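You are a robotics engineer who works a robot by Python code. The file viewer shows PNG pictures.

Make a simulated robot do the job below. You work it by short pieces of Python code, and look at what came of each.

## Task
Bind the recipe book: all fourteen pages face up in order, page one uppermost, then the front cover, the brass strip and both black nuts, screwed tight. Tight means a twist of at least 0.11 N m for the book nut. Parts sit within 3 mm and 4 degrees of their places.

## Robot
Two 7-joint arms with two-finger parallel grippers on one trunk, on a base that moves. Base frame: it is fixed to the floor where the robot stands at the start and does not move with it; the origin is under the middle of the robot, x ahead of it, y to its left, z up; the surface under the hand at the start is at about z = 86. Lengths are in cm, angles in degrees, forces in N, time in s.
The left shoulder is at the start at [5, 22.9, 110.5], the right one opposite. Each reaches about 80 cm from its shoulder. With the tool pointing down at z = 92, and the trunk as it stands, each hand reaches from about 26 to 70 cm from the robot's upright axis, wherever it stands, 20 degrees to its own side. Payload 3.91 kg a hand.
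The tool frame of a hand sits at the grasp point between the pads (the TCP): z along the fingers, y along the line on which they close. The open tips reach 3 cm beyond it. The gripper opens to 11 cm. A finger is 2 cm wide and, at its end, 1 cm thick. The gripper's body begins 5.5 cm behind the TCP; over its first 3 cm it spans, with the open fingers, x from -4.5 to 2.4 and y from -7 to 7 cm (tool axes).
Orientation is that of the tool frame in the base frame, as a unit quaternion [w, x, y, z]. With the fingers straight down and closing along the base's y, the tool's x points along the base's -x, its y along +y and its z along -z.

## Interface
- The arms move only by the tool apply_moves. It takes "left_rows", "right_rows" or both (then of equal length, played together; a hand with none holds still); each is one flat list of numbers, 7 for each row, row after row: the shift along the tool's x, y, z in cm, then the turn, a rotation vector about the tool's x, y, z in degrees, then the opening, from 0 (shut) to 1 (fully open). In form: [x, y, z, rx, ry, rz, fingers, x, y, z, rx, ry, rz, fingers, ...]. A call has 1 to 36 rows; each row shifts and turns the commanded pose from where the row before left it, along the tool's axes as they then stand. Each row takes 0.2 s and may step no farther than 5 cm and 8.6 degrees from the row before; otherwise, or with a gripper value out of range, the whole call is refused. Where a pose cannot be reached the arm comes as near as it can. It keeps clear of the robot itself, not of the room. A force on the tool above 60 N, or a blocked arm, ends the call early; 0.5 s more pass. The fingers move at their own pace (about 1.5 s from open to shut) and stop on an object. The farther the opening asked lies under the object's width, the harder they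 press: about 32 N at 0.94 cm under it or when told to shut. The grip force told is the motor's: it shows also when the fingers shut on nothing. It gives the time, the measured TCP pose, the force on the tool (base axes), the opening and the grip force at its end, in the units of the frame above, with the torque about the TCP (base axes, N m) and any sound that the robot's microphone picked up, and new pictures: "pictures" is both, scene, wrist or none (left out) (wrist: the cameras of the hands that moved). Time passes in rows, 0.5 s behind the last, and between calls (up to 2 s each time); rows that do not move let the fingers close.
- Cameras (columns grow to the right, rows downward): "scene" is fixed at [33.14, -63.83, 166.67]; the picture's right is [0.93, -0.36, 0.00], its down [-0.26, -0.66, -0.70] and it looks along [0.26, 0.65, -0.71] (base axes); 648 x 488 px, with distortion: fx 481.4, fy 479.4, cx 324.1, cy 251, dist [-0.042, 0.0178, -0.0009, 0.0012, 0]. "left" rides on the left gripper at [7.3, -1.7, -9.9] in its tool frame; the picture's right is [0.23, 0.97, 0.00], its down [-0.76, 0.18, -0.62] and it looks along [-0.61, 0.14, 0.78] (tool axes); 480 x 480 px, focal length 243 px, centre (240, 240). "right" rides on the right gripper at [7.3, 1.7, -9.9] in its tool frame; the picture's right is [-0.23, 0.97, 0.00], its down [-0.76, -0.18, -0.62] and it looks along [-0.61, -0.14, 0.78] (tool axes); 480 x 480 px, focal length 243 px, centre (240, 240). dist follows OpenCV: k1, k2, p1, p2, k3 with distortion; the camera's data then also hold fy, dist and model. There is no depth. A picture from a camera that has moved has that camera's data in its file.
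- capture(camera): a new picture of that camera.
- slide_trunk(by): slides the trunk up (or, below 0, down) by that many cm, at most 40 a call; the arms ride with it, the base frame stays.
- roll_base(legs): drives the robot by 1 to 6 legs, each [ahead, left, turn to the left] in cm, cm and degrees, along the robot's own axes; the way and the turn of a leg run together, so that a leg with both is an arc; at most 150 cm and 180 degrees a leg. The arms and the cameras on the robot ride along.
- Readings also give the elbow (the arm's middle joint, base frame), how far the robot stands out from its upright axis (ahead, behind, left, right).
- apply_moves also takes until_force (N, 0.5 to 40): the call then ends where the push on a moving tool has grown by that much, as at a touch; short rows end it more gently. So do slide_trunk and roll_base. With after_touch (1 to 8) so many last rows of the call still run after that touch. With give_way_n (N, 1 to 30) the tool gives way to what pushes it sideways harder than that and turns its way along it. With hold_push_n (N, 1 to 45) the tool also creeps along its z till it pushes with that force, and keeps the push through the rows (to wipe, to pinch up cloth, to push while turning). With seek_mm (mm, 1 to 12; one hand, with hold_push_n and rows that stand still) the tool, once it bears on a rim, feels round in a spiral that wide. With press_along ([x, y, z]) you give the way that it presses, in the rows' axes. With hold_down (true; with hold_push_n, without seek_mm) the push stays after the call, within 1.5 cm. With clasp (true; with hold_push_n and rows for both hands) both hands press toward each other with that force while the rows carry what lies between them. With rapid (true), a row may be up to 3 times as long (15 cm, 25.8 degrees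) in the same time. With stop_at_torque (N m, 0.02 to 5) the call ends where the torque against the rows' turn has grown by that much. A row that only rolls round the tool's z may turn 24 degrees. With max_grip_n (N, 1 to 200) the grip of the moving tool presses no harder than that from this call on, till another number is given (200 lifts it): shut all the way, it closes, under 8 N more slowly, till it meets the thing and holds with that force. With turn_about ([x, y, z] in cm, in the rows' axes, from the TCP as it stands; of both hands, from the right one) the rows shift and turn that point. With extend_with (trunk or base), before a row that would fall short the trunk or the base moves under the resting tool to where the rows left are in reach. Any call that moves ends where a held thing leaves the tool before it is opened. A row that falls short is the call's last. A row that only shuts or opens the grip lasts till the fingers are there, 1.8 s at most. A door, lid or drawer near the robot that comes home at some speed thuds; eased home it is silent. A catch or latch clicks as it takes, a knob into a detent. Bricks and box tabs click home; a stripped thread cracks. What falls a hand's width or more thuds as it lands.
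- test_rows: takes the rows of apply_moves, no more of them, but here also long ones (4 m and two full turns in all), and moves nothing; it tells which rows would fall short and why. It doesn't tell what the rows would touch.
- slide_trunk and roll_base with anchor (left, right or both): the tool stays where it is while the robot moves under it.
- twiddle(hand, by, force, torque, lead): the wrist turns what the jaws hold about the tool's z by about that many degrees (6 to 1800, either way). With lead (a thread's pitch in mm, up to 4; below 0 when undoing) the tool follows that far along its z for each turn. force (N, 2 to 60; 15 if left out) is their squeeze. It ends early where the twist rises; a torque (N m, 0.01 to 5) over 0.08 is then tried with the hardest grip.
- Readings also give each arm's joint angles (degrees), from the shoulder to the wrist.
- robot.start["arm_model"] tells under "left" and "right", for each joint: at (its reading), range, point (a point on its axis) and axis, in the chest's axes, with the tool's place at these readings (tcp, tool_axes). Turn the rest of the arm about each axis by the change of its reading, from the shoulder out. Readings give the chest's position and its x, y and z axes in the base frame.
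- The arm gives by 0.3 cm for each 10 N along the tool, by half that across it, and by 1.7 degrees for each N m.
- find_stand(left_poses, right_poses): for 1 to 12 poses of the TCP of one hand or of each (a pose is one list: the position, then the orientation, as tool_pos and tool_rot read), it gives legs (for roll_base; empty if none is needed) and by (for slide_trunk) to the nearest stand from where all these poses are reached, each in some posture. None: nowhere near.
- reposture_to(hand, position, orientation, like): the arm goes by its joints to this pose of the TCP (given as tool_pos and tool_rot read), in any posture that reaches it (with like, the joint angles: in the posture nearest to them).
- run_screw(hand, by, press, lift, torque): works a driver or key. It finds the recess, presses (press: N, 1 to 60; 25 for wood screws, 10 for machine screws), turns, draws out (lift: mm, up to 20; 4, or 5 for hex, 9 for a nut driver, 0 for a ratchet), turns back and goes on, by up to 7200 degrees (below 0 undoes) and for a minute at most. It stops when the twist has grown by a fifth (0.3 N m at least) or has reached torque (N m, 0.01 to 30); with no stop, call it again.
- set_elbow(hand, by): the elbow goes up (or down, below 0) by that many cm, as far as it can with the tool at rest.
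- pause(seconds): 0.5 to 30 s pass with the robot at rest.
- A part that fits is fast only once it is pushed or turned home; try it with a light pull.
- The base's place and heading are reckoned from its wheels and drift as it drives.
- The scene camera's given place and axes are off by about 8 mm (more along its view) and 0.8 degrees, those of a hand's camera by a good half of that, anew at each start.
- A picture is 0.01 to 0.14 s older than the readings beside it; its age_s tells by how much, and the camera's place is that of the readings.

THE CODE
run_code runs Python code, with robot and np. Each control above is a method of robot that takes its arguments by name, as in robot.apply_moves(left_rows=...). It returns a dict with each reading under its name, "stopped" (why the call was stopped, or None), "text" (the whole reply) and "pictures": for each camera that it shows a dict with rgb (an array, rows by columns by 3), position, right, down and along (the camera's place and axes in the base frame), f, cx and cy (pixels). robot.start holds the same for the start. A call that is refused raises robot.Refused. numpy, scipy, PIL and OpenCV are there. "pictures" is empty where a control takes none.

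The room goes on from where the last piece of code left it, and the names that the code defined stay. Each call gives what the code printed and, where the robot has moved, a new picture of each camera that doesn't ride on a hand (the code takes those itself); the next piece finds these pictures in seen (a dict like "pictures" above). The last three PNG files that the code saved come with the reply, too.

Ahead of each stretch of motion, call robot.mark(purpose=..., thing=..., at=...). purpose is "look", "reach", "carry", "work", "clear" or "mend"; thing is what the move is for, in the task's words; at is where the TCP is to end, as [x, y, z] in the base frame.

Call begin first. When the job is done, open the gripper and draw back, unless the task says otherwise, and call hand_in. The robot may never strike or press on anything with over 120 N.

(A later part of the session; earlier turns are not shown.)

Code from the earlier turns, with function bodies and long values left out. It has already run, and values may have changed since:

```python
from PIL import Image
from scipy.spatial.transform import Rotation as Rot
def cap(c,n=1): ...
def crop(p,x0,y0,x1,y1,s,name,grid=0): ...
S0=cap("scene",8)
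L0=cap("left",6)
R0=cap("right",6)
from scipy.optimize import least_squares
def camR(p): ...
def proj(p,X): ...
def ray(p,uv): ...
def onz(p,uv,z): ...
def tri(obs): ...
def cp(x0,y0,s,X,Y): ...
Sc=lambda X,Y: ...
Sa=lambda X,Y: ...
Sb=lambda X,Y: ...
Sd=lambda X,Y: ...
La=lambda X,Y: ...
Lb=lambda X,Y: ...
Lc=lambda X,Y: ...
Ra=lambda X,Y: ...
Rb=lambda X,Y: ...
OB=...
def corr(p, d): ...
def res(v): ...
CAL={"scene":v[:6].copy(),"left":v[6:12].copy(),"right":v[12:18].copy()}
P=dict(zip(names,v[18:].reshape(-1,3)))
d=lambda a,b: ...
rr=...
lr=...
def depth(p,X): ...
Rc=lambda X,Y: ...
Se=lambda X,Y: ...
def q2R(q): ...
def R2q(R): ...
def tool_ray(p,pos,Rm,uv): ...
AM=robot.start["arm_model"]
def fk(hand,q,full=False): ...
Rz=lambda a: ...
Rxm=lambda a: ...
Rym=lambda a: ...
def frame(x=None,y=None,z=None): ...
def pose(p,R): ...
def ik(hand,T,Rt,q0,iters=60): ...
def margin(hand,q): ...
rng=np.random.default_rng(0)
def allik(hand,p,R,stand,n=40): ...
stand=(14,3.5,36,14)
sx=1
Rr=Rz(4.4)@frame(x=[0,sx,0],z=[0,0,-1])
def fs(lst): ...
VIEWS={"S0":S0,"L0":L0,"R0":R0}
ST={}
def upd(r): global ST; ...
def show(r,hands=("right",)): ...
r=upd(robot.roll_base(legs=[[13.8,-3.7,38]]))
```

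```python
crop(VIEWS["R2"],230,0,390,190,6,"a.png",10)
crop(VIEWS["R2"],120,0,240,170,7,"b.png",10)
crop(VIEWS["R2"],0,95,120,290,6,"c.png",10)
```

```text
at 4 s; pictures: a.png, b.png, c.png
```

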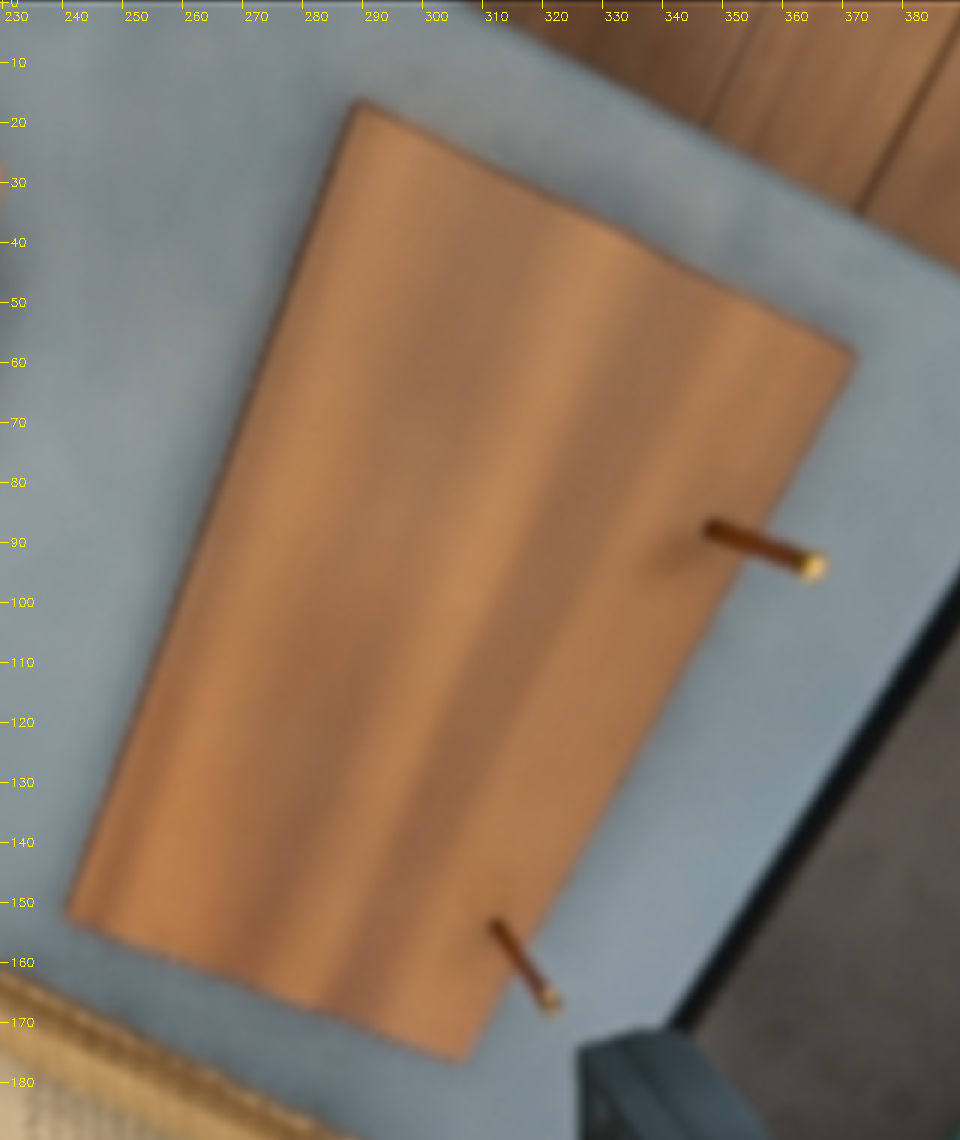

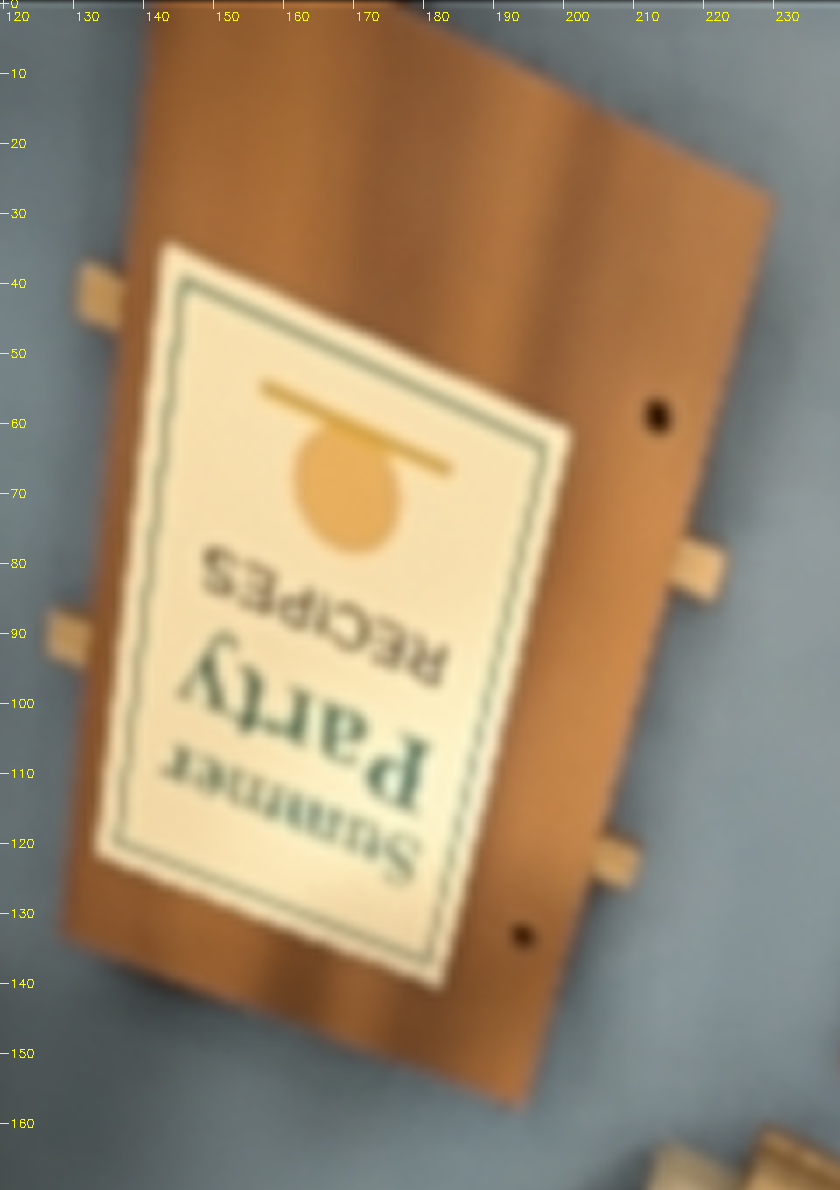

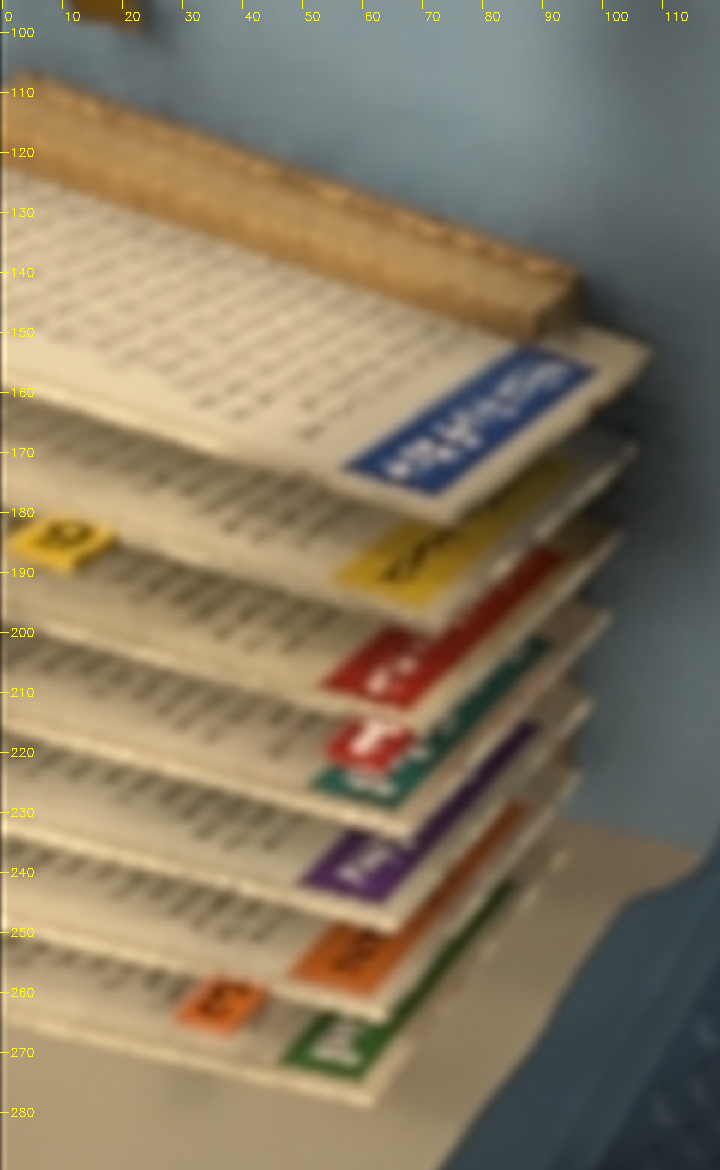

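```python
crop(VIEWS["R2"],160,150,320,300,6,"a.png",10)
crop(VIEWS["L2"],0,0,160,200,6,"b.png",10)
crop(VIEWS["L1"],50,0,310,300,4,"c.png",10)
```

```text
at 4 s; pictures: a.png, b.png, c.png
```

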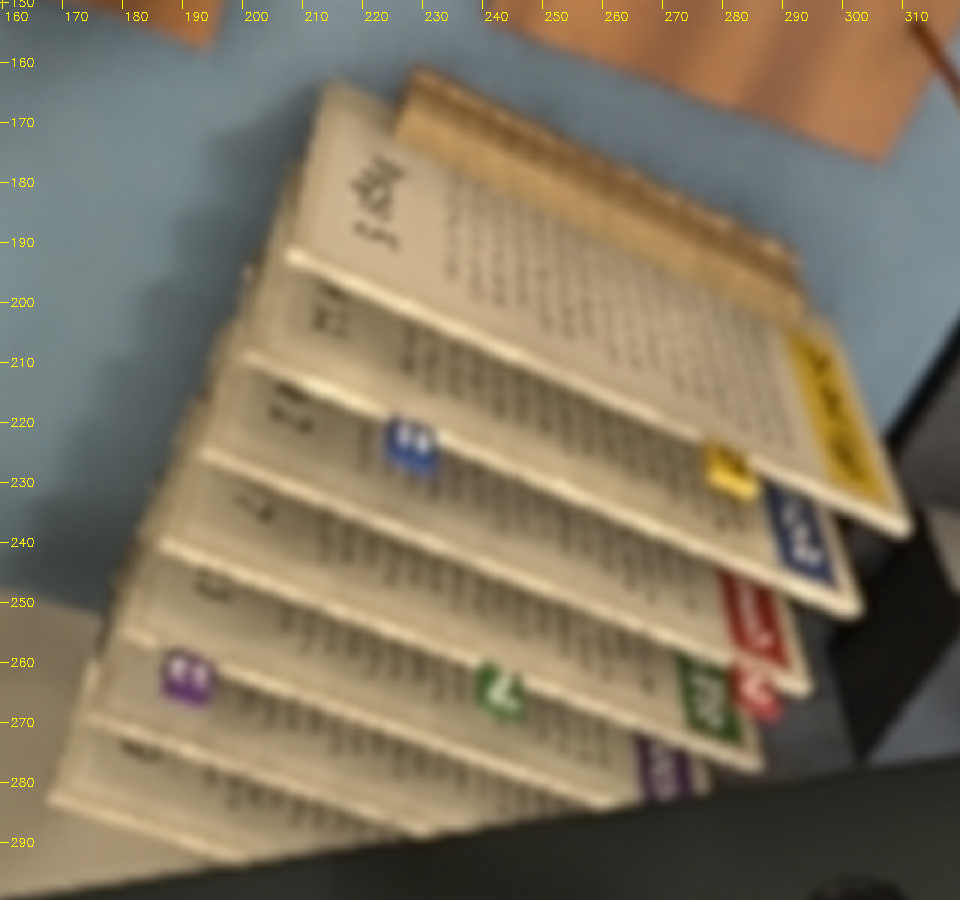

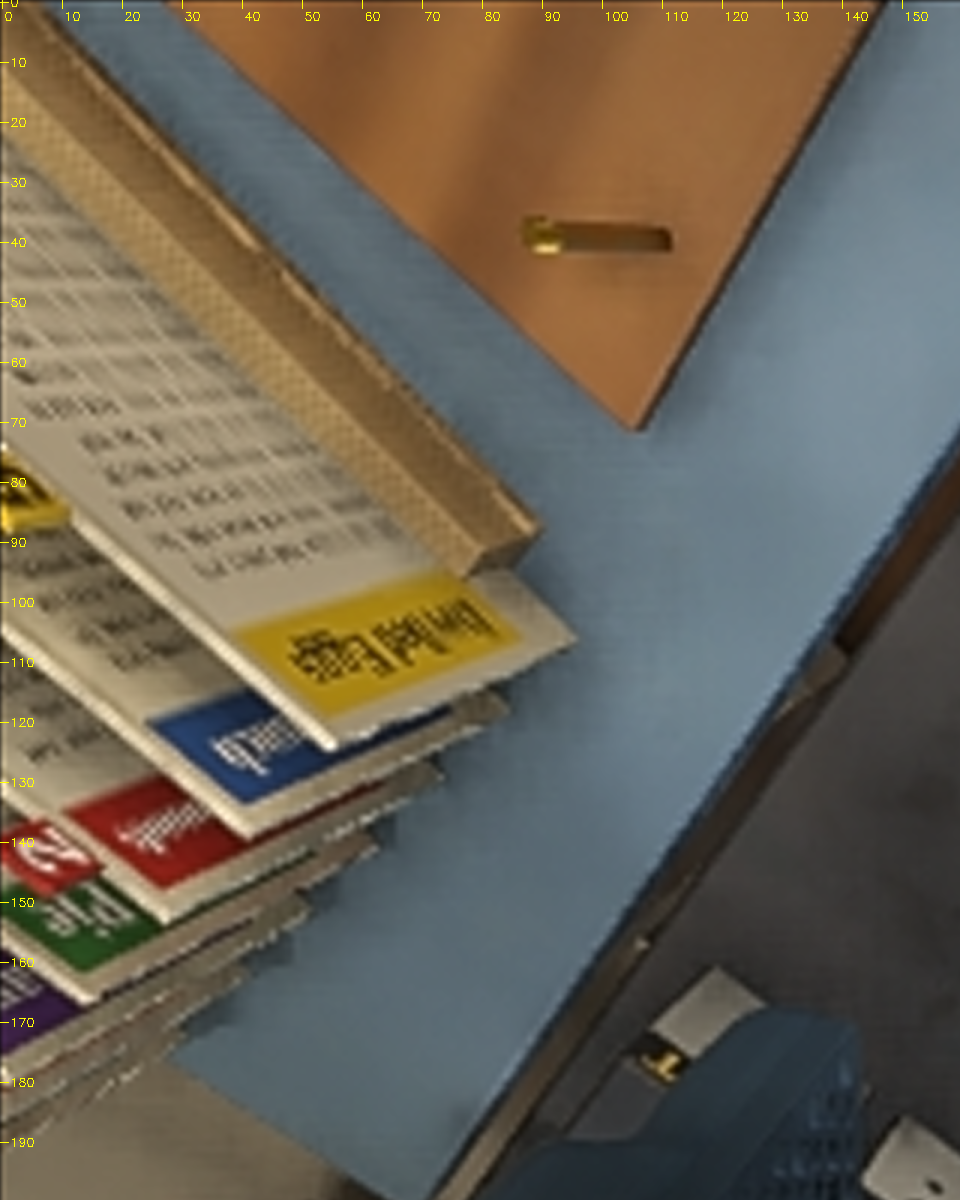

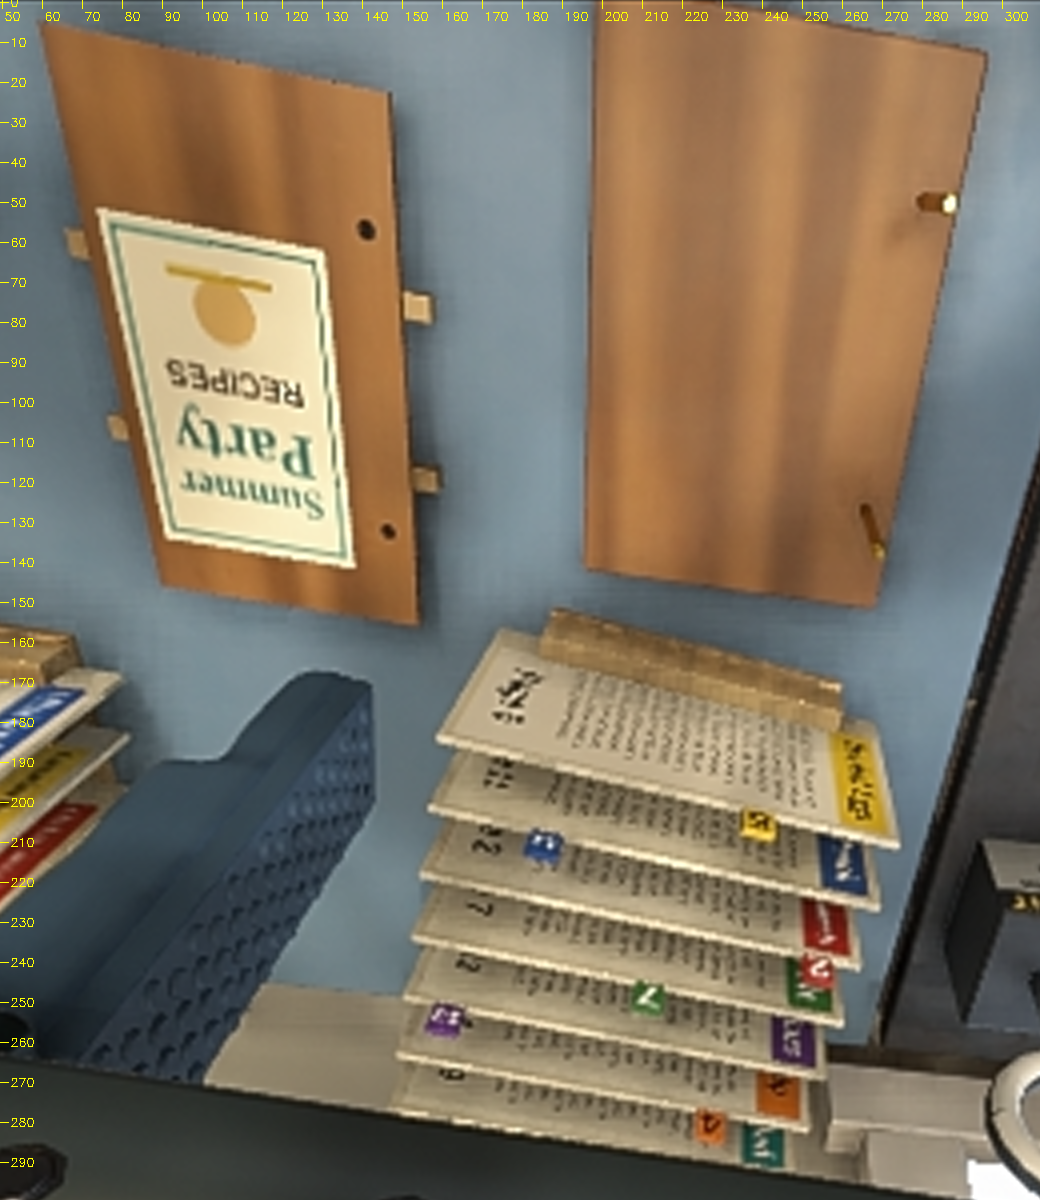

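```python
OBS={k:{c+"0":uv for c,uv in o.items()} for k,o in OB.items()}
def add(view,f,d):
    for k,a in d.items(): OBS.setdefault(k,{})[view]=f(*a)
for k,(a,b) in rr.items(): add("S0",Sb,{f"p{k}_topR":a}); 
for k,(a,b) in rr.items():
    if k!=1: add("S0",Sb,{f"p{k}_topL":b})
for k,(a,b) in lr.items(): add("S0",Sa,{f"p{k}_topR":a,f"p{k}_topL":b})
add("R2",lambda X,Y:cp(230,0,6,X,Y),{"postA_top":(815,567),"postA_base":(712,527),"postB_top":(552,1004),"postB_base":(495,924),"board_farL":(463,1067),"board_farR":(65,915),"board_nearR":(357,98),"board_nearL":(858,354)})
add("R2",lambda X,Y:cp(120,0,7,X,Y),{"cov_holeA":(657,416),"cov_holeB":(523,936),"cov_nearL":(777,196),"cov_farR":(60,935),"cov_farL":(524,1110),"lab_nearL":(574,429),"lab_nearR":(163,238),"lab_farR":(95,855),"lab_farL":(442,992)})
add("R2",lambda X,Y:cp(0,95,6,X,Y),{"p12_topL":(452,523),"p6_topL":(436,630),"p10_topL":(408,833),"p14_topL":(397,927),"p3_topL":(385,1017),"p8_topL":(371,1103),"p12_botL":(655,350)})
add("R2",lambda X,Y:cp(160,150,6,X,Y),{"p5_topR":(287,255),"p5_topL":(910,531),"p11_topR":(243,354),"p11_topL":(860,612),"p2_topR":(201,451),"p2_topL":(810,690),"p7_topR":(160,544),"p7_topL":(762,767),"p13_topR":(122,632),"p4_topR":(84,715),"p9_topR":(48,797),"p5_botR":(332,78)})
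add("L2",lambda X,Y:cp(0,0,6,X,Y),{"postB_top":(533,234),"postB_base":(662,239),"board_farL":(636,431),"p5_topL":(333,749),"p11_topL":(249,837),"p2_topL":(168,921),"p7_topL":(90,1003)})
add("L1",lambda X,Y:cp(50,0,4,X,Y),{"postA_top":(950,203),"postA_base":(926,201),"postB_top":(880,552),"postB_base":(866,509),"board_farL":(875,607),"board_farR":(585,567),"board_nearL":(988,54),"cov_holeA":(366,230),"cov_holeB":(388,531),"cov_nearL":(388,92),"cov_nearR":(41,24),"cov_farR":(161,585),"cov_farL":(417,626),"lab_nearL":(324,250),"lab_nearR":(96,207),"lab_farR":(164,539),"lab_farL":(356,568),
 "p5_topR":(437,738),"p5_topL":(899,845),"p11_topR":(429,806),"p11_topL":(880,907),"p2_topR":(420,875),"p2_topL":(861,966),"p7_topR":(412,937),"p7_topL":(843,1022),"p13_topR":(404,998),"p13_topL":(825,1076),"p4_topR":(397,1055),"p4_topL":(809,1127),"p9_topR":(390,1111),"p5_botR":(500,629)})
EPOCH={"S0":0,"L0":0,"R0":0,"L1":0,"R1":0}
RACKR=[12,6,1,10,14,3,8]; RACKL=[5,11,2,7,13,4,9]
def camof(vn,D,E):
    p=VIEWS[vn]; q=corr(p,D[p["name"]])
    if p["name"]!="scene" and EPOCH.get(vn,1)==0:
        B=Rz(E[2]); c=np.array([14.6,1.25,0])
        q["position"]=B@(q["position"]-c)+c+np.array([E[0],E[1],0])
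        for a in ("right","down","along"): q[a]=B@q[a]
    return q
def BA(extra=None,verbose=True):
    global P,CAL,EP
    names=list(OBS); vs=sorted({v for o in OBS.values() for v in o})
    X0=[]
    for k in names:
        if k in P: X0.append(P[k])
        elif len(OBS[k])>1: X0.append(tri([(camof(v,CAL,EP),uv) for v,uv in OBS[k].items()])[0])
        else:
            (v,uv),=OBS[k].items(); X0.append(onz(camof(v,CAL,EP),uv,100))
    idx={k:i for i,k in enumerate(names)}
    byv={v:([idx[k] for k in names if v in OBS[k]],np.array([OBS[k][v] for k in names if v in OBS[k]])) for v in vs}
    nv=len(vs)
    def unpack(x): return {"scene":x[:6],"left":x[6:12],"right":x[12:18]},x[18:21],x[21:21+6*nv].reshape(-1,6),x[21+6*nv:].reshape(-1,3)
    def res(x):
        D,E,N,X=unpack(x); Q=dict(zip(names,X)); r=[]
        for i,v in enumerate(vs):
            r.append(((proj(corr(camof(v,D,E),N[i]),X[byv[v][0]])-byv[v][1])/0.35).ravel())
        r+=[(N[:,:3]/0.04).ravel(),(N[:,3:]/0.06).ravel(),D["scene"]/np.array([.6,.6,1,.6,.6,.6]),D["left"]/np.array([.3,.3,.4,.35,.35,.35]),D["right"]/np.array([.3,.3,.4,.35,.35,.35]),E/np.array([.5,.5,1.])]
        def same(ks,s=0.02):
            z=np.array([Q[k][2] for k in ks if k in Q]); r.append((z-z.mean())/s)
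        same([k for k in names if k.startswith(("cov","lab"))],.03)
        same([k for k in names if k.startswith("board")]+["postA_base","postB_base"],.05);same(["postA_top","postB_top"]);same(["nut1","nut2"]);same(["strip_hA","strip_hB"])
        for a,b in zip(RACKR,RACKL): same([f"p{a}_topR",f"p{a}_topL",f"p{b}_topR",f"p{b}_topL"])
        r+=[(Q["postA_top"]-Q["postA_base"])[:2]/.03,(Q["postB_top"]-Q["postB_base"])[:2]/.03]
        if extra: r+=extra(Q,D)
        return np.concatenate(r)
    sol=least_squares(res,np.r_[CAL["scene"],CAL["left"],CAL["right"],EP,np.zeros(6*nv),np.ravel(X0)],loss="soft_l1",max_nfev=40)
    D,E,N,X=unpack(sol.x); CAL={k:a.copy() for k,a in D.items()}; EP=E.copy(); P=dict(zip(names,X))
    print(CAL,EP,round(sol.cost,1))
    for i,v in enumerate(vs):
        e=proj(corr(camof(v,D,E),N[i]),X[byv[v][0]])-byv[v][1]; print(v,N[i],"rms",np.sqrt((e**2).mean()).round(2),[(names[j],a.round(1).tolist()) for j,a in zip(byv[v][0],e) if np.abs(a).max()>0.8])
    if verbose:
        for k in names: print(k,P[k],end="; ")
EP=np.zeros(3)
BA()
d=lambda a,b:round(np.linalg.norm(P[a]-P[b]),2)
print(); print(d("postA_top","postB_top"),d("cov_holeA","cov_holeB"),d("strip_hA","strip_hB"),d("p5_topR","p5_topL"),d("p5_topR","p5_botR"),d("board_farL","board_farR"),d("board_farR","board_nearR"),d("cov_nearL","cov_nearR"),d("cov_nearR","cov_farR"))
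```

```text
{'scene': array([ 1.67,  0.7 ,  0.7 ,  0.32, -0.46,  0.08]), 'left': array([ 0.21, -0.2 ,  0.14, -0.13,  0.03, -0.08]), 'right': array([ 0.17, -0.05, -0.12,  0.41,  0.02, -0.34])} [ 0.27 -0.19  0.32] 89.6
L0 [ 0.01 -0.04 -0.01  0.12 -0.    0.01] rms 0.19 []
L1 [-0.02  0.08 -0.01 -0.06 -0.02 -0.05] rms 0.17 []
L2 [ 0.01 -0.01  0.02 -0.02  0.02  0.03] rms 0.21 []
R0 [ 0.01  0.01 -0.   -0.   -0.01  0.01] rms 0.22 []
R2 [-0.   -0.01  0.    0.01  0.01 -0.02] rms 0.28 [('lab_farL', [-0.1, -0.9])]
S0 [ 0.    0.    0.    0.01 -0.    0.  ] rms 1.01 [('cov_nearL', [-0.2, -0.8]), ('p3_topR', [-0.1, 1.8]), ('p9_topL', [-0.0, -9.5])]
postA_top [38.55 24.26 93.33]; postA_base [38.55 24.28 85.97]; postB_top [50.65 25.48 93.34]; postB_base [50.66 25.47 85.97]; board_farL [55.24 27.46 85.93]; board_farR [56.82 12.23 85.94]; board_nearR [35.27  9.9  85.94]; cov_holeA [45.    1.67 86.86]; cov_holeB [57.1   2.61 86.86]; cov_nearL [40.36  2.53 86.83]; cov_nearR [ 41.48 -10.34  86.83]; cov_farR [62.55 -8.72 86.85]; lab_nearL [46.13 -0.04 86.86]; lab_nearR [46.86 -9.21 86.85]; lab_farR [60.07 -8.21 86.87]; lab_farL [59.35  1.   86.86]; p5_topR [61.22  8.25 98.87]; p5_topL [61.65 29.51 98.87]; p5_botR [61.12  8.23 85.87]; p11_topR [64.23  8.16 99.79]; p11_topL [64.68 29.43 99.79]; p2_topR [ 67.28   8.1  100.72]; nut1 [ 39.19 -20.91  86.24]; nut2 [ 48.45 -16.5   86.24]; strip_hA [ 51.38 -32.13  86.7 ]; strip_hB [ 62.89 -28.31  86.7 ]; p12_topR [ 70.61 -33.    98.87]; p6_topR [ 73.7  -32.79  99.79]; p1_topR [ 76.74 -32.55 100.72]; p10_topR [ 79.74 -32.28 101.59]; p14_topR [ 82.71 -32.07 102.52]; p3_topR [ 85.55 -32.14 103.43]; p8_topR [ 88.87 -31.63 104.36]; p12_topL [ 68.9  -11.81  98.87]; p6_topL [ 71.88 -11.6   99.78]; p10_topL [ 77.97 -11.16 101.59]; p14_topL [ 80.96 -10.9  102.52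]; p3_topL [ 84.02 -10.67 103.42]; p8_topL [ 87.04 -10.51 104.36]; p2_topL [ 67.68  29.37 100.72]; p7_topR [ 70.34   8.05 101.59]; p7_topL [ 70.72  29.3  101.59]; p13_topR [ 73.37   7.98 102.53]; p13_topL [ 73.74  29.14 102.52]; p4_topR [ 76.38   7.91 103.43]; p4_topL [ 76.75  29.07 103.42]; p9_topR [ 79.44   7.86 104.36]; p9_topL [ 81.76  33.07 104.36]; board_nearL [33.68 25.12 85.94]; cov_farL [61.61  4.15 86.85]; p12_botL [61.09 -7.09 99.94]; 
12.17 12.14 12.13 21.26 13.0 15.32 21.68 12.92 21.14
at 4 s; pictures: none, as the robot has not moved
```

```python
del OBS["p9_topL"], OBS["p12_botL"]; P.pop("p9_topL"); P.pop("p12_botL")
print(r["right_tool_rot"],r["right_tool_pos"])
def meas(h): 
    return np.array(ST[h+"_tool_pos"],float), q2R(ST[h+"_tool_rot"])
CMD={h:(meas(h)[0],meas(h)[1],1.0) for h in ("left","right")}
def path(start,wps,vmax=4.5,wmax=8.0,n=None,ease=True):
    """wps: (pos,R,opening,blend in rows[,speed factor]); returns list of (p,R,g), one per row"""
    p0,R0_,g0=start; segs=[]; p,R,g=p0,R0_,g0
    for w in wps:
        p1=np.array(w[0],float); R1=w[1]; g1=g if w[2] is None else w[2]; sp=w[4] if len(w)>4 else 1
        rv=Rot.from_matrix(R.T@R1).as_rotvec()
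        L=max(np.linalg.norm(p1-p)/vmax,np.degrees(np.linalg.norm(rv))/wmax,1e-3)/sp
        segs.append((p1-p,rv,g1-g,L,w[3] if len(w)>3 else 0)); p,R,g=p1,R1,g1
    S=np.r_[0,np.cumsum([s[3] for s in segs])]
    bl=[0]+[min(segs[k][4],segs[k][3]/2*1.0 if k>0 else segs[k][3],segs[k+1][3]/2 if k+1<len(segs)-1 else segs[k+1][3]) for k in range(len(segs)-1)]+[0]
    def soft(x,b): return max(x,0) if b<=0 or abs(x)>=b else (x+b)**2/(4*b)
    def at(s):
        p=p0.copy();R=R0_.copy();g=g0
        for k,(dp,rv,dg,L,_) in enumerate(segs):
            a=(soft(s-S[k],bl[k])-soft(s-S[k+1],bl[k+1]))/L
            p=p+a*dp;R=R@Rot.from_rotvec(a*rv).as_matrix();g+=a*dg
        return p,R,float(np.clip(g,0,1))
    e=min(1.5,S[-1]/2) if ease else 0
    N=n or max(1,int(np.ceil(S[-1]+e-1e-6)))
    t=np.linspace(0,S[-1]+e,N+1)[1:]
    def prof(t):
        T=S[-1]+e
        if e==0: return t
        if t<e: return t*t/(2*e)
        if t>T-e: return S[-1]-(T-t)**2/(2*e)
        return t-e/2
    return [at(prof(a)) for a in t]
def torows(start,pts):
    p,R,_=start; rows=[]
    for p1,R1,g in pts:
        rows+=list(R.T@(p1-p))+list(np.degrees(Rot.from_matrix(R.T@R1).as_rotvec()))+[g]; p,R=p1,R1
    return [float(a) for a in rows]
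def dev(h):
    p,R=meas(h); return p-CMD[h][0], np.degrees(Rot.from_matrix(R@CMD[h][1].T).as_rotvec())
def run(right=None,left=None,test=False,quiet=False,**kw):
    a={}
    if right is not None: a["right_rows"]=torows(CMD["right"],right)
    if left is not None: a["left_rows"]=torows(CMD["left"],left)
    if test:
        r=robot.test_rows(**a); print(len(right or left),"rows:",r["text"]); return r
    r=upd(robot.apply_moves(**a,**kw)); hs=[]
    for h,pts in (("right",right),("left",left)):
        if pts is not None:
            hs.append(h)
            CMD[h]=pts[-1] if not r["stopped"] else (*meas(h),pts[-1][2])
    if not quiet:
        show(r,hs); print("   dev",[(h,dev(h)) for h in hs])
        ex=[l for l in r["text"].split("\n") if not l.startswith(("left_","right_","clock","trunk","robot x","stands","chest"))]
        if ex: print("   ",ex)
    return r
def pagepose(k):
    rack=RACKR if k in RACKR else RACKL; i=rack.index(k)
    ks=[j for j in rack if f"p{j}_topL" in P and j!=3]
    ii=np.array([rack.index(j) for j in ks]); Cn=np.array([(P[f"p{j}_topL"]+P[f"p{j}_topR"])/2 for j in ks]); u=np.mean([P[f"p{j}_topL"]-P[f"p{j}_topR"] for j in ks],0); u[2]=0
    co=np.polyfit(ii,Cn,1); return co[0]*i+co[1], frame(x=u,z=[0,0,-1])
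for k in range(14,0,-1): print(k,pagepose(k)[0],pagepose(k)[1][:,0])
pp,Rp=pagepose(14)
ax=P["postB_top"]-P["postA_top"]; YAW=np.degrees(np.arctan2(ax[1],ax[0])); print(YAW)
RLobs=Rz(YAW)@frame(x=[-1,0,0],z=[0,0,-1]); pLobs=np.array([46.6,28.2,104.6])
ptsR=path(CMD["right"],[(pp+[0,0,9],Rp,2.0/11,0)])
ptsL=path(CMD["left"],[(pLobs,RLobs,1.0,0)],n=len(ptsR))
run(ptsR,ptsL,test=True)
```

```text
[0.0, -0.331, 0.944, 0.0] [48.88, 8.25, 125.66]
14 [ 81.88 -21.5  102.52] [-0.08  1.    0.  ]
13 [ 73.55  18.57 102.52] [0.02 1.   0.  ]
12 [ 69.75 -22.4   98.86] [-0.08  1.    0.  ]
11 [64.46 18.81 99.79] [0.02 1.   0.  ]
10 [ 78.85 -21.73 101.61] [-0.08  1.    0.  ]
9 [ 79.6   18.42 104.34] [0.02 1.   0.  ]
8 [ 87.94 -21.05 104.35] [-0.08  1.    0.  ]
7 [ 70.52  18.65 101.61] [0.02 1.   0.  ]
6 [ 72.78 -22.18  99.78] [-0.08  1.    0.  ]
5 [61.43 18.88 98.88] [0.02 1.   0.  ]
4 [ 76.57  18.5  103.43] [0.02 1.   0.  ]
3 [ 84.91 -21.28 103.44] [-0.08  1.    0.  ]
2 [ 67.49  18.73 100.7 ] [0.02 1.   0.  ]
1 [ 75.81 -21.95 100.69] [-0.08  1.    0.  ]
5.765534947856686
17 rows: every row is in reach
at 4 s; pictures: scene
```

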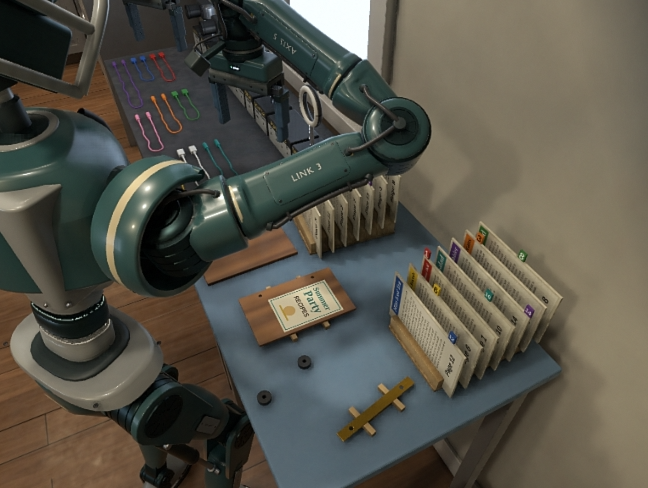

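```python
robot.mark(purpose="reach",thing="page 14",at=[float(a) for a in pp])
r=run(ptsR,ptsL)
VIEWS["L3"]=cap("left",5); VIEWS["R3"]=cap("right",5)
print(r["chest position"])
crop(VIEWS["L3"],0,0,480,330,2,"a.png"); crop(VIEWS["R3"],0,0,480,330,2,"b.png")
```

```text
t=8.5 stop=None | right p=[82.0, -21.67, 111.43] w=2.03 gf=0.5 F=[-0.4, 0.2, 0.0] T=[-0.01, 0.0, 0.01] q=[100.0, 84.5, -87.9, 76.0, -91.8, 101.9, -64.7] el=[55.74, -34.49, 124.05] | left p=[46.42, 28.17, 104.71] w=11.0 gf=0.0 F=[0.1, -0.3, -0.5] T=[-0.04, -0.01, -0.06] q=[98.2, 17.2, -99.0, 98.5, -83.2, 82.5, -132.7] el=[22.82, 46.25, 127.55]
   dev [('right', (array([ 0.12, -0.17, -0.09]), array([ 0.16,  0.01, -0.01]))), ('left', (array([-0.18, -0.03,  0.11]), array([0.11, 0.12, 0.08])))]
    ["left joints allow a turn about the tool's z of: [40.0, -310.0]", "right joints allow a turn about the tool's z of: [230.0, -100.0]"]
[14.53, 1.1, 123.45]
at 9 s; pictures: scene, a.png, b.png
```

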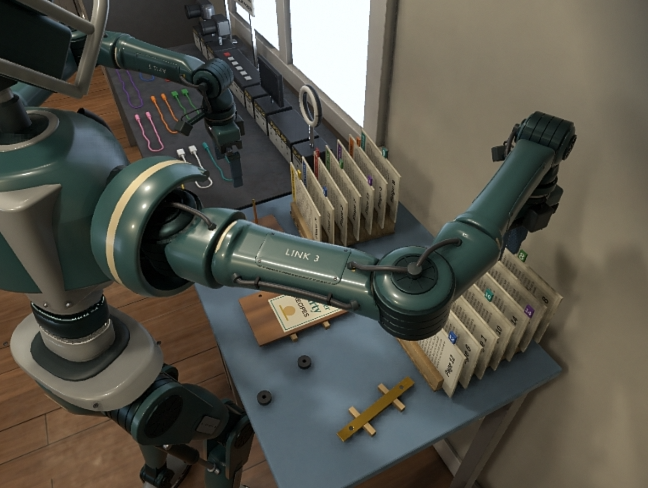

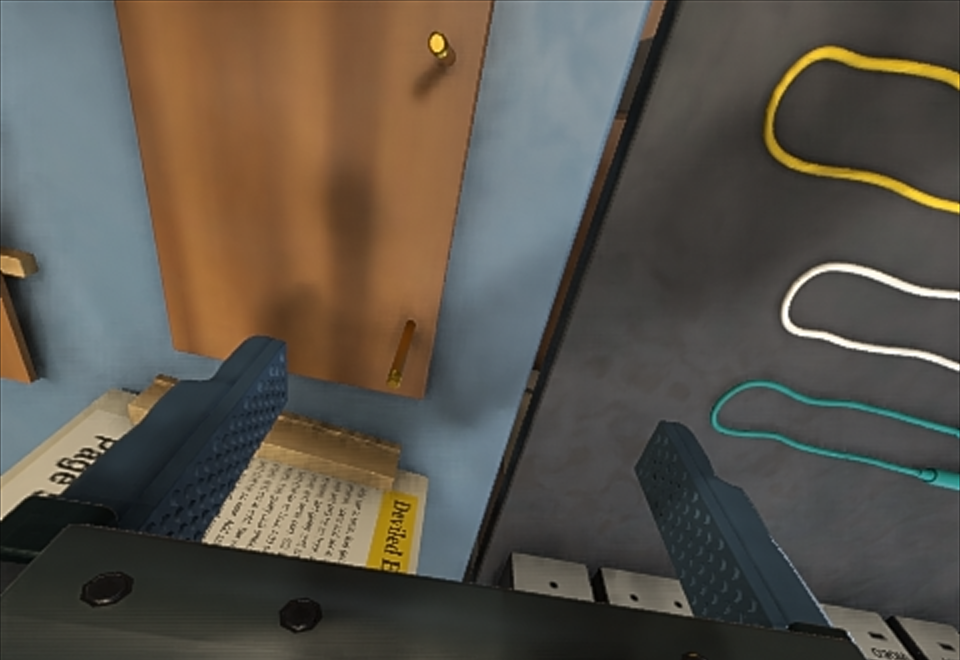

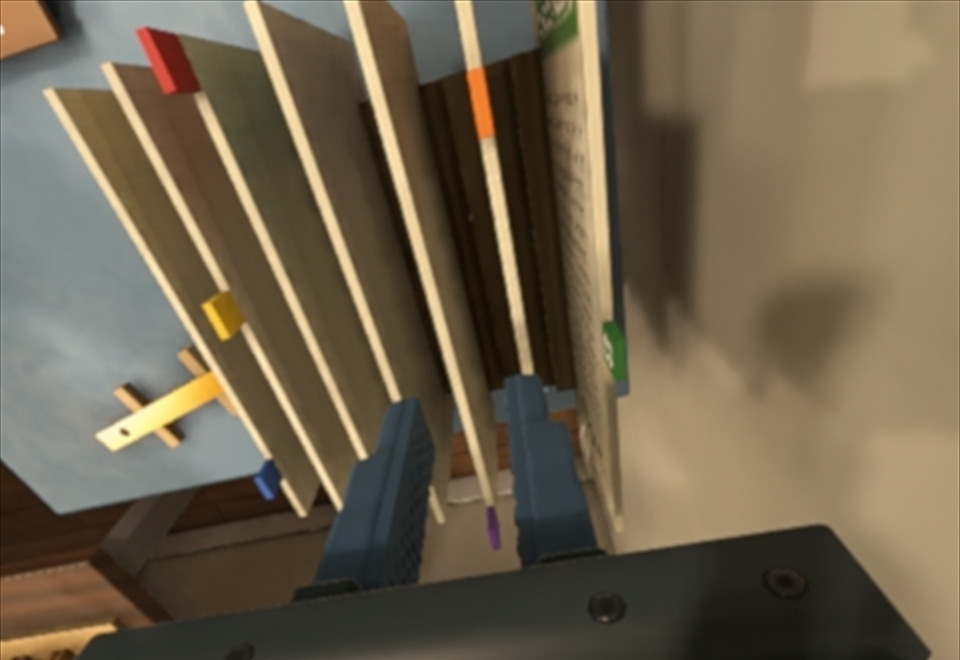

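```python
crop(VIEWS["R3"],0,0,200,280,4,"a.png",10)
crop(VIEWS["R3"],170,140,330,300,6,"b.png",10)
a=crop(VIEWS["L3"],195,5,245,55,10,None,10); b=crop(VIEWS["L3"],175,150,225,205,10,None,10)
Image.fromarray(np.hstack([a,b[:500]])).save("c.png")
c3=camof("R3",CAL,EP)
for k in RACKR: print(k,[proj(c3,P[f"p{k}_top{s}"])[0] for s in "RL" if f"p{k}_top{s}" in P])
c3=camof("L3",CAL,EP)
for k in ("postA_top","postA_base","postB_top","postB_base","board_farL","board_farR"): print(k,proj(c3,P[k]))
```

```text
12 [array([162.54, 257.22]), array([42.25, 45.87])]
6 [array([184.48, 258.38]), array([71.46, 33.89])]
1 [array([207.8 , 259.63])]
10 [array([232.7 , 260.45]), array([145.44,   3.22])]
14 [array([259.51, 262.18]), array([190.7 , -17.08])]
3 [array([287.64, 265.92]), array([246.21, -40.42])]
8 [array([323.34, 265.45]), array([312.56, -66.14])]
postA_top [[217.61  22.11]]
postA_base [[223.8   28.69]]
postB_top [[195.47 189.54]]
postB_base [[204.22 160.85]]
board_farL [[210.72 198.03]]
board_farR [[ 86.85 173.08]]
at 9 s; pictures: a.png, b.png, c.png
```

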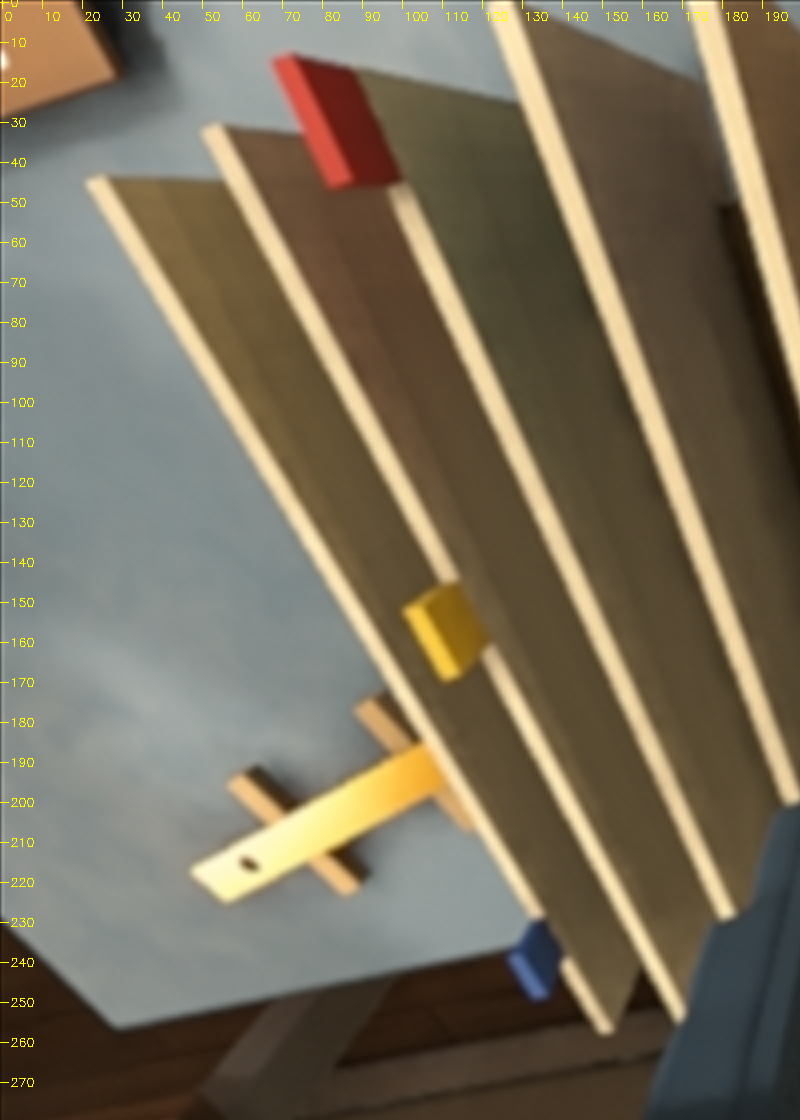

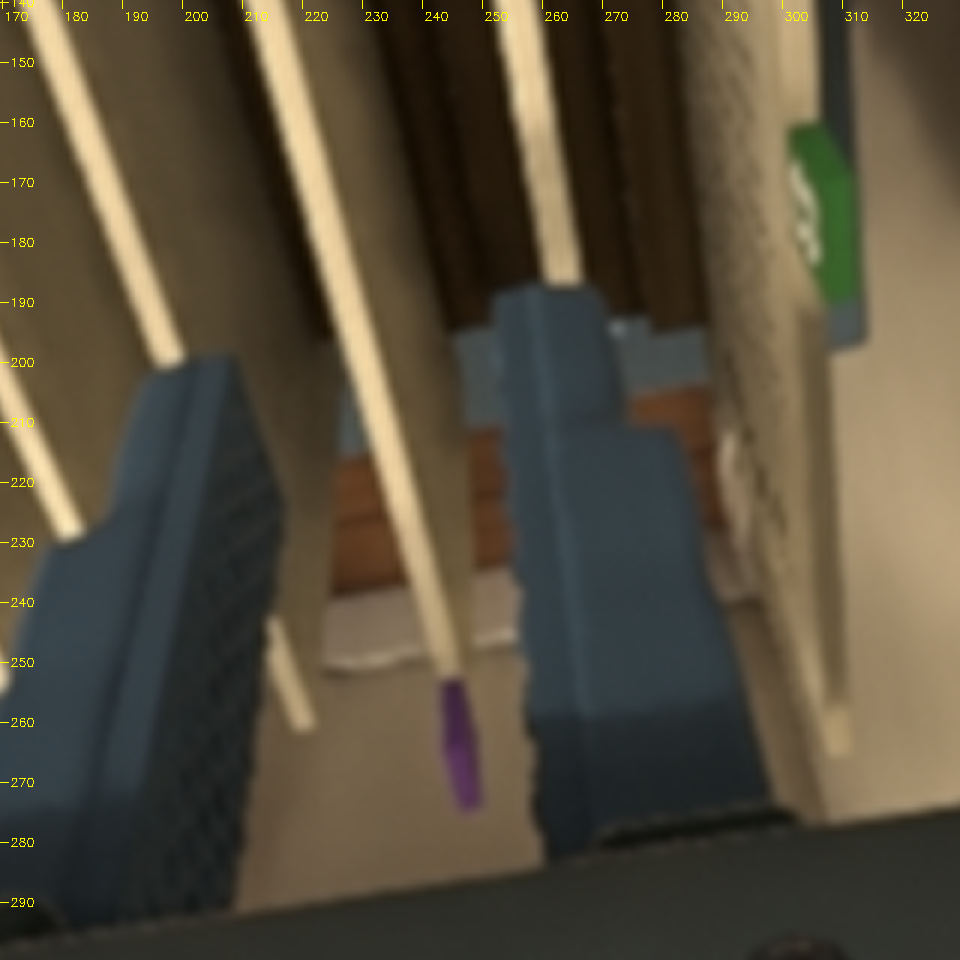

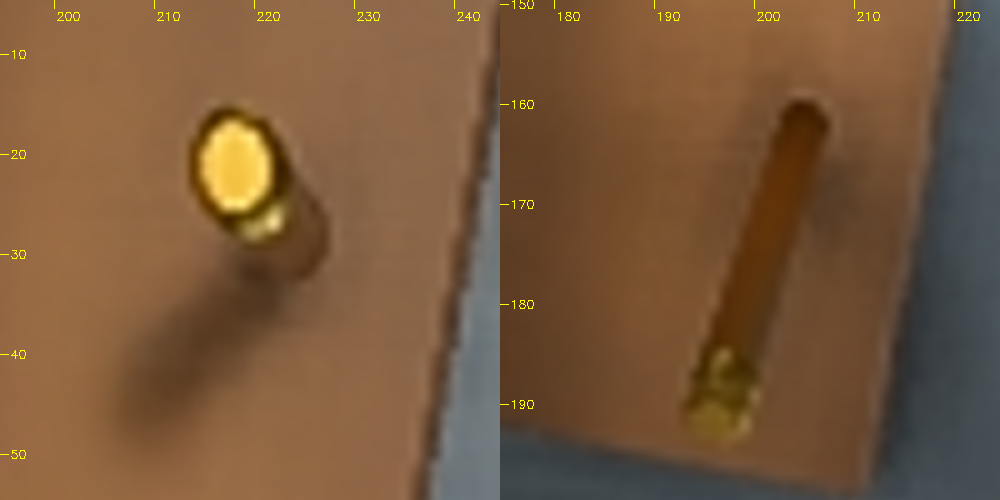

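```python
add("R3",lambda X,Y:cp(0,0,4,X,Y),{"p12_topL":(96,178),"p12_topR":(606,1033),"p6_topL":(212,126),"strip_hA":(249,863),"cov_farR":(121,77)})
add("R3",lambda X,Y:cp(170,140,6,X,Y),{"p10_topR":(305,730),"p8_topR":(838,756)})
add("L3",lambda X,Y:cp(195,5,10,X,Y),{"postA_top":(236,166),"postA_base":(295,238)})
add("L3",lambda X,Y:cp(175,150,10,X-500,Y),{"postB_top":(712,420),"postB_base":(803,123),"board_farL":(868,489)})
OBS["board_farR"]["L3"]=(86.7,173.6)
BA()
print(); print(d("postA_top","postB_top"),d("cov_holeA","cov_holeB"),d("strip_hA","strip_hB"),d("p5_topR","p5_topL"),d("p12_topR","p12_topL"),d("p5_topR","p5_botR"),d("board_farL","board_farR"),d("board_farR","board_nearR"),d("cov_nearL","cov_nearR"),d("cov_nearR","cov_farR"))
c3=camof("R3",CAL,EP); p,R=meas("right")
for s in (-1,1): print([proj(c3,p+R@np.array([x,s*1.0,z]))[0] for x,z in ((1,3),(-1,3),(1,0))])
```

```text
{'scene': array([ 0.79,  0.36,  1.39,  0.45, -0.26,  0.25]), 'left': array([ 0.26, -0.14, -0.16, -0.22, -0.03,  0.05]), 'right': array([ 0.51, -0.02, -0.44,  0.3 ,  0.01, -0.17])} [ 0.17 -0.    0.25] 68.4
L0 [ 0.01 -0.02 -0.06  0.1  -0.    0.  ] rms 0.19 []
L1 [-0.03  0.04  0.   -0.05 -0.01 -0.04] rms 0.18 []
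L2 [-0.   -0.    0.02 -0.03  0.01  0.01] rms 0.2 []
L3 [ 0.01 -0.01  0.01  0.01 -0.    0.02] rms 0.21 []
R0 [0.01 0.01 0.   0.   0.   0.03] rms 0.24 []
R2 [-0.01 -0.02  0.01  0.01 -0.03  0.02] rms 0.3 [('lab_farL', [-0.1, -0.9])]
R3 [ 0.    0.01 -0.01 -0.01  0.03 -0.07] rms 0.17 []
S0 [ 0.  0.  0.  0. -0.  0.] rms 0.23 []
postA_top [38.38 24.37 94.09]; postA_base [38.39 24.4  86.75]; postB_top [50.4  25.57 94.1 ]; postB_base [50.4  25.57 86.74]; board_farL [54.92 27.53 86.68]; board_farR [56.44 12.44 86.7 ]; board_nearR [35.1  10.19 86.7 ]; cov_holeA [44.7   2.02 87.59]; cov_holeB [56.68  2.91 87.59]; cov_nearL [40.11  2.89 87.55]; cov_nearR [41.16 -9.84 87.56]; cov_farR [62.05 -8.33 87.57]; lab_nearL [45.81  0.33 87.59]; lab_nearR [46.49 -8.75 87.58]; lab_farR [59.58 -7.82 87.6 ]; lab_farL [58.9   1.31 87.59]; p5_topR [60.76  8.47 99.53]; p5_topL [61.28 29.52 99.53]; p5_botR [60.68  8.46 86.64]; p11_topR [ 63.76   8.35 100.39]; p11_topL [ 64.31  29.44 100.39]; p2_topR [ 66.77   8.29 101.34]; nut1 [ 38.85 -20.28  86.96]; nut2 [ 48.03 -15.96  86.96]; strip_hA [ 50.84 -31.39  87.41]; strip_hB [ 62.27 -27.7   87.41]; p12_topR [ 69.76 -32.49  99.54]; p6_topR [ 72.89 -32.22 100.39]; p1_topR [ 75.89 -32.01 101.34]; p10_topR [ 78.81 -31.81 102.23]; p14_topR [ 81.78 -31.57 103.13]; p3_topR [ 84.86 -31.35 104.01]; p8_topR [ 87.83 -31.14 104.95]; p12_topL [ 68.28 -11.47  99.53]; p6_topL [ 71.27 -11.24 100.38]; p10_topL [ 77.23 -10.82 102.23]; p14_topL [ 80.21 -10.57 103.12]; p3_topL [ 83.24 -10.36 104.01]; p8_topL [ 86.22 -10.19 104.95]; p2_topL [ 67.28  29.36 101.34]; p7_topR [ 69.79   8.22 102.23]; p7_topL [ 70.27  29.29 102.22]; p13_topR [ 72.8    8.14 103.13]; p13_topL [ 73.27  29.11 103.13]; p4_topR [ 75.79   8.06 104.02]; p4_topL [ 76.26  29.03 104.01]; p9_topR [ 78.81   8.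   104.95]; board_nearL [33.57 25.29 86.71]; cov_farL [61.17  4.42 87.58]; 
12.08 12.02 12.01 21.06 21.07 12.89 15.17 21.46 12.78 20.95
[array([212.37, 196.02]), array([221.33, 222.45]), array([206.91, 223.81])]
[array([244.28, 189.27]), array([250.97, 216.7 ]), array([244.85, 216.42])]
at 9 s; pictures: none, as the robot has not moved
```

```python
def toolcam(h):
    p,R=meas(h); c=corr(cap(h),CAL[h]); q=dict(c); q["position"]=R.T@(c["position"]-p)
    for a in ("right","down","along"): q[a]=R.T@c[a]
    return q
TC=toolcam("right"); print(TC["position"],TC["along"])
def sh(q,dy): q=dict(q); q["position"]=q["position"]-np.array([0,dy,0]); return q
print(tri([(sh(TC,5.5),(326,174)),(sh(TC,1.015),(252,188.5))]))
print(tri([(sh(TC,-5.5),(144.5,212.5)),(sh(TC,-1.015),(208.7,199))]))
print(tri([(sh(TC,-5.5),(156.5,235.5)),(sh(TC,-1.015),(217,222.5))]))
print(tri([(sh(TC,5.5),(360,192.3)),(sh(TC,1.015),(274,210.7))]))
print(tri([(sh(TC,5.5),(373,193)),(sh(TC,1.015),(282,211.5))]))
a=crop(R0,90,160,400,300,3.5,None,20); b=crop(VIEWS["R3"],90,160,400,300,3.5,None,20)
Image.fromarray((255*(np.vstack([a,b])/255)**0.6).astype(np.uint8)).save("a.png")
print(pagepose(14))
```

```text
[  7.5    2.32 -10.32] [-0.6  -0.14  0.79]
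(array([0.66, 0.41, 3.51]), [[-0.1, -0.5], [0.1, 0.5]])
(array([ 0.6, -0.4,  3.5]), [[-0.0, -0.0], [0.0, 0.0]])
(array([-1.23, -0.37,  3.38]), [[-0.1, -0.6], [0.1, 0.6]])
(array([0.39, 1.48, 1.05]), [[0.1, 0.8], [-0.1, -0.7]])
(array([0.58, 1.86, 0.49]), [[0.1, 0.4], [-0.1, -0.4]])
(array([ 81.02, -21.09, 103.13]), array([[-0.07,  1.  ,  0.  ],
       [ 1.  ,  0.07,  0.  ],
       [ 0.  ,  0.  , -1.  ]]))
at 9 s; pictures: a.png
```

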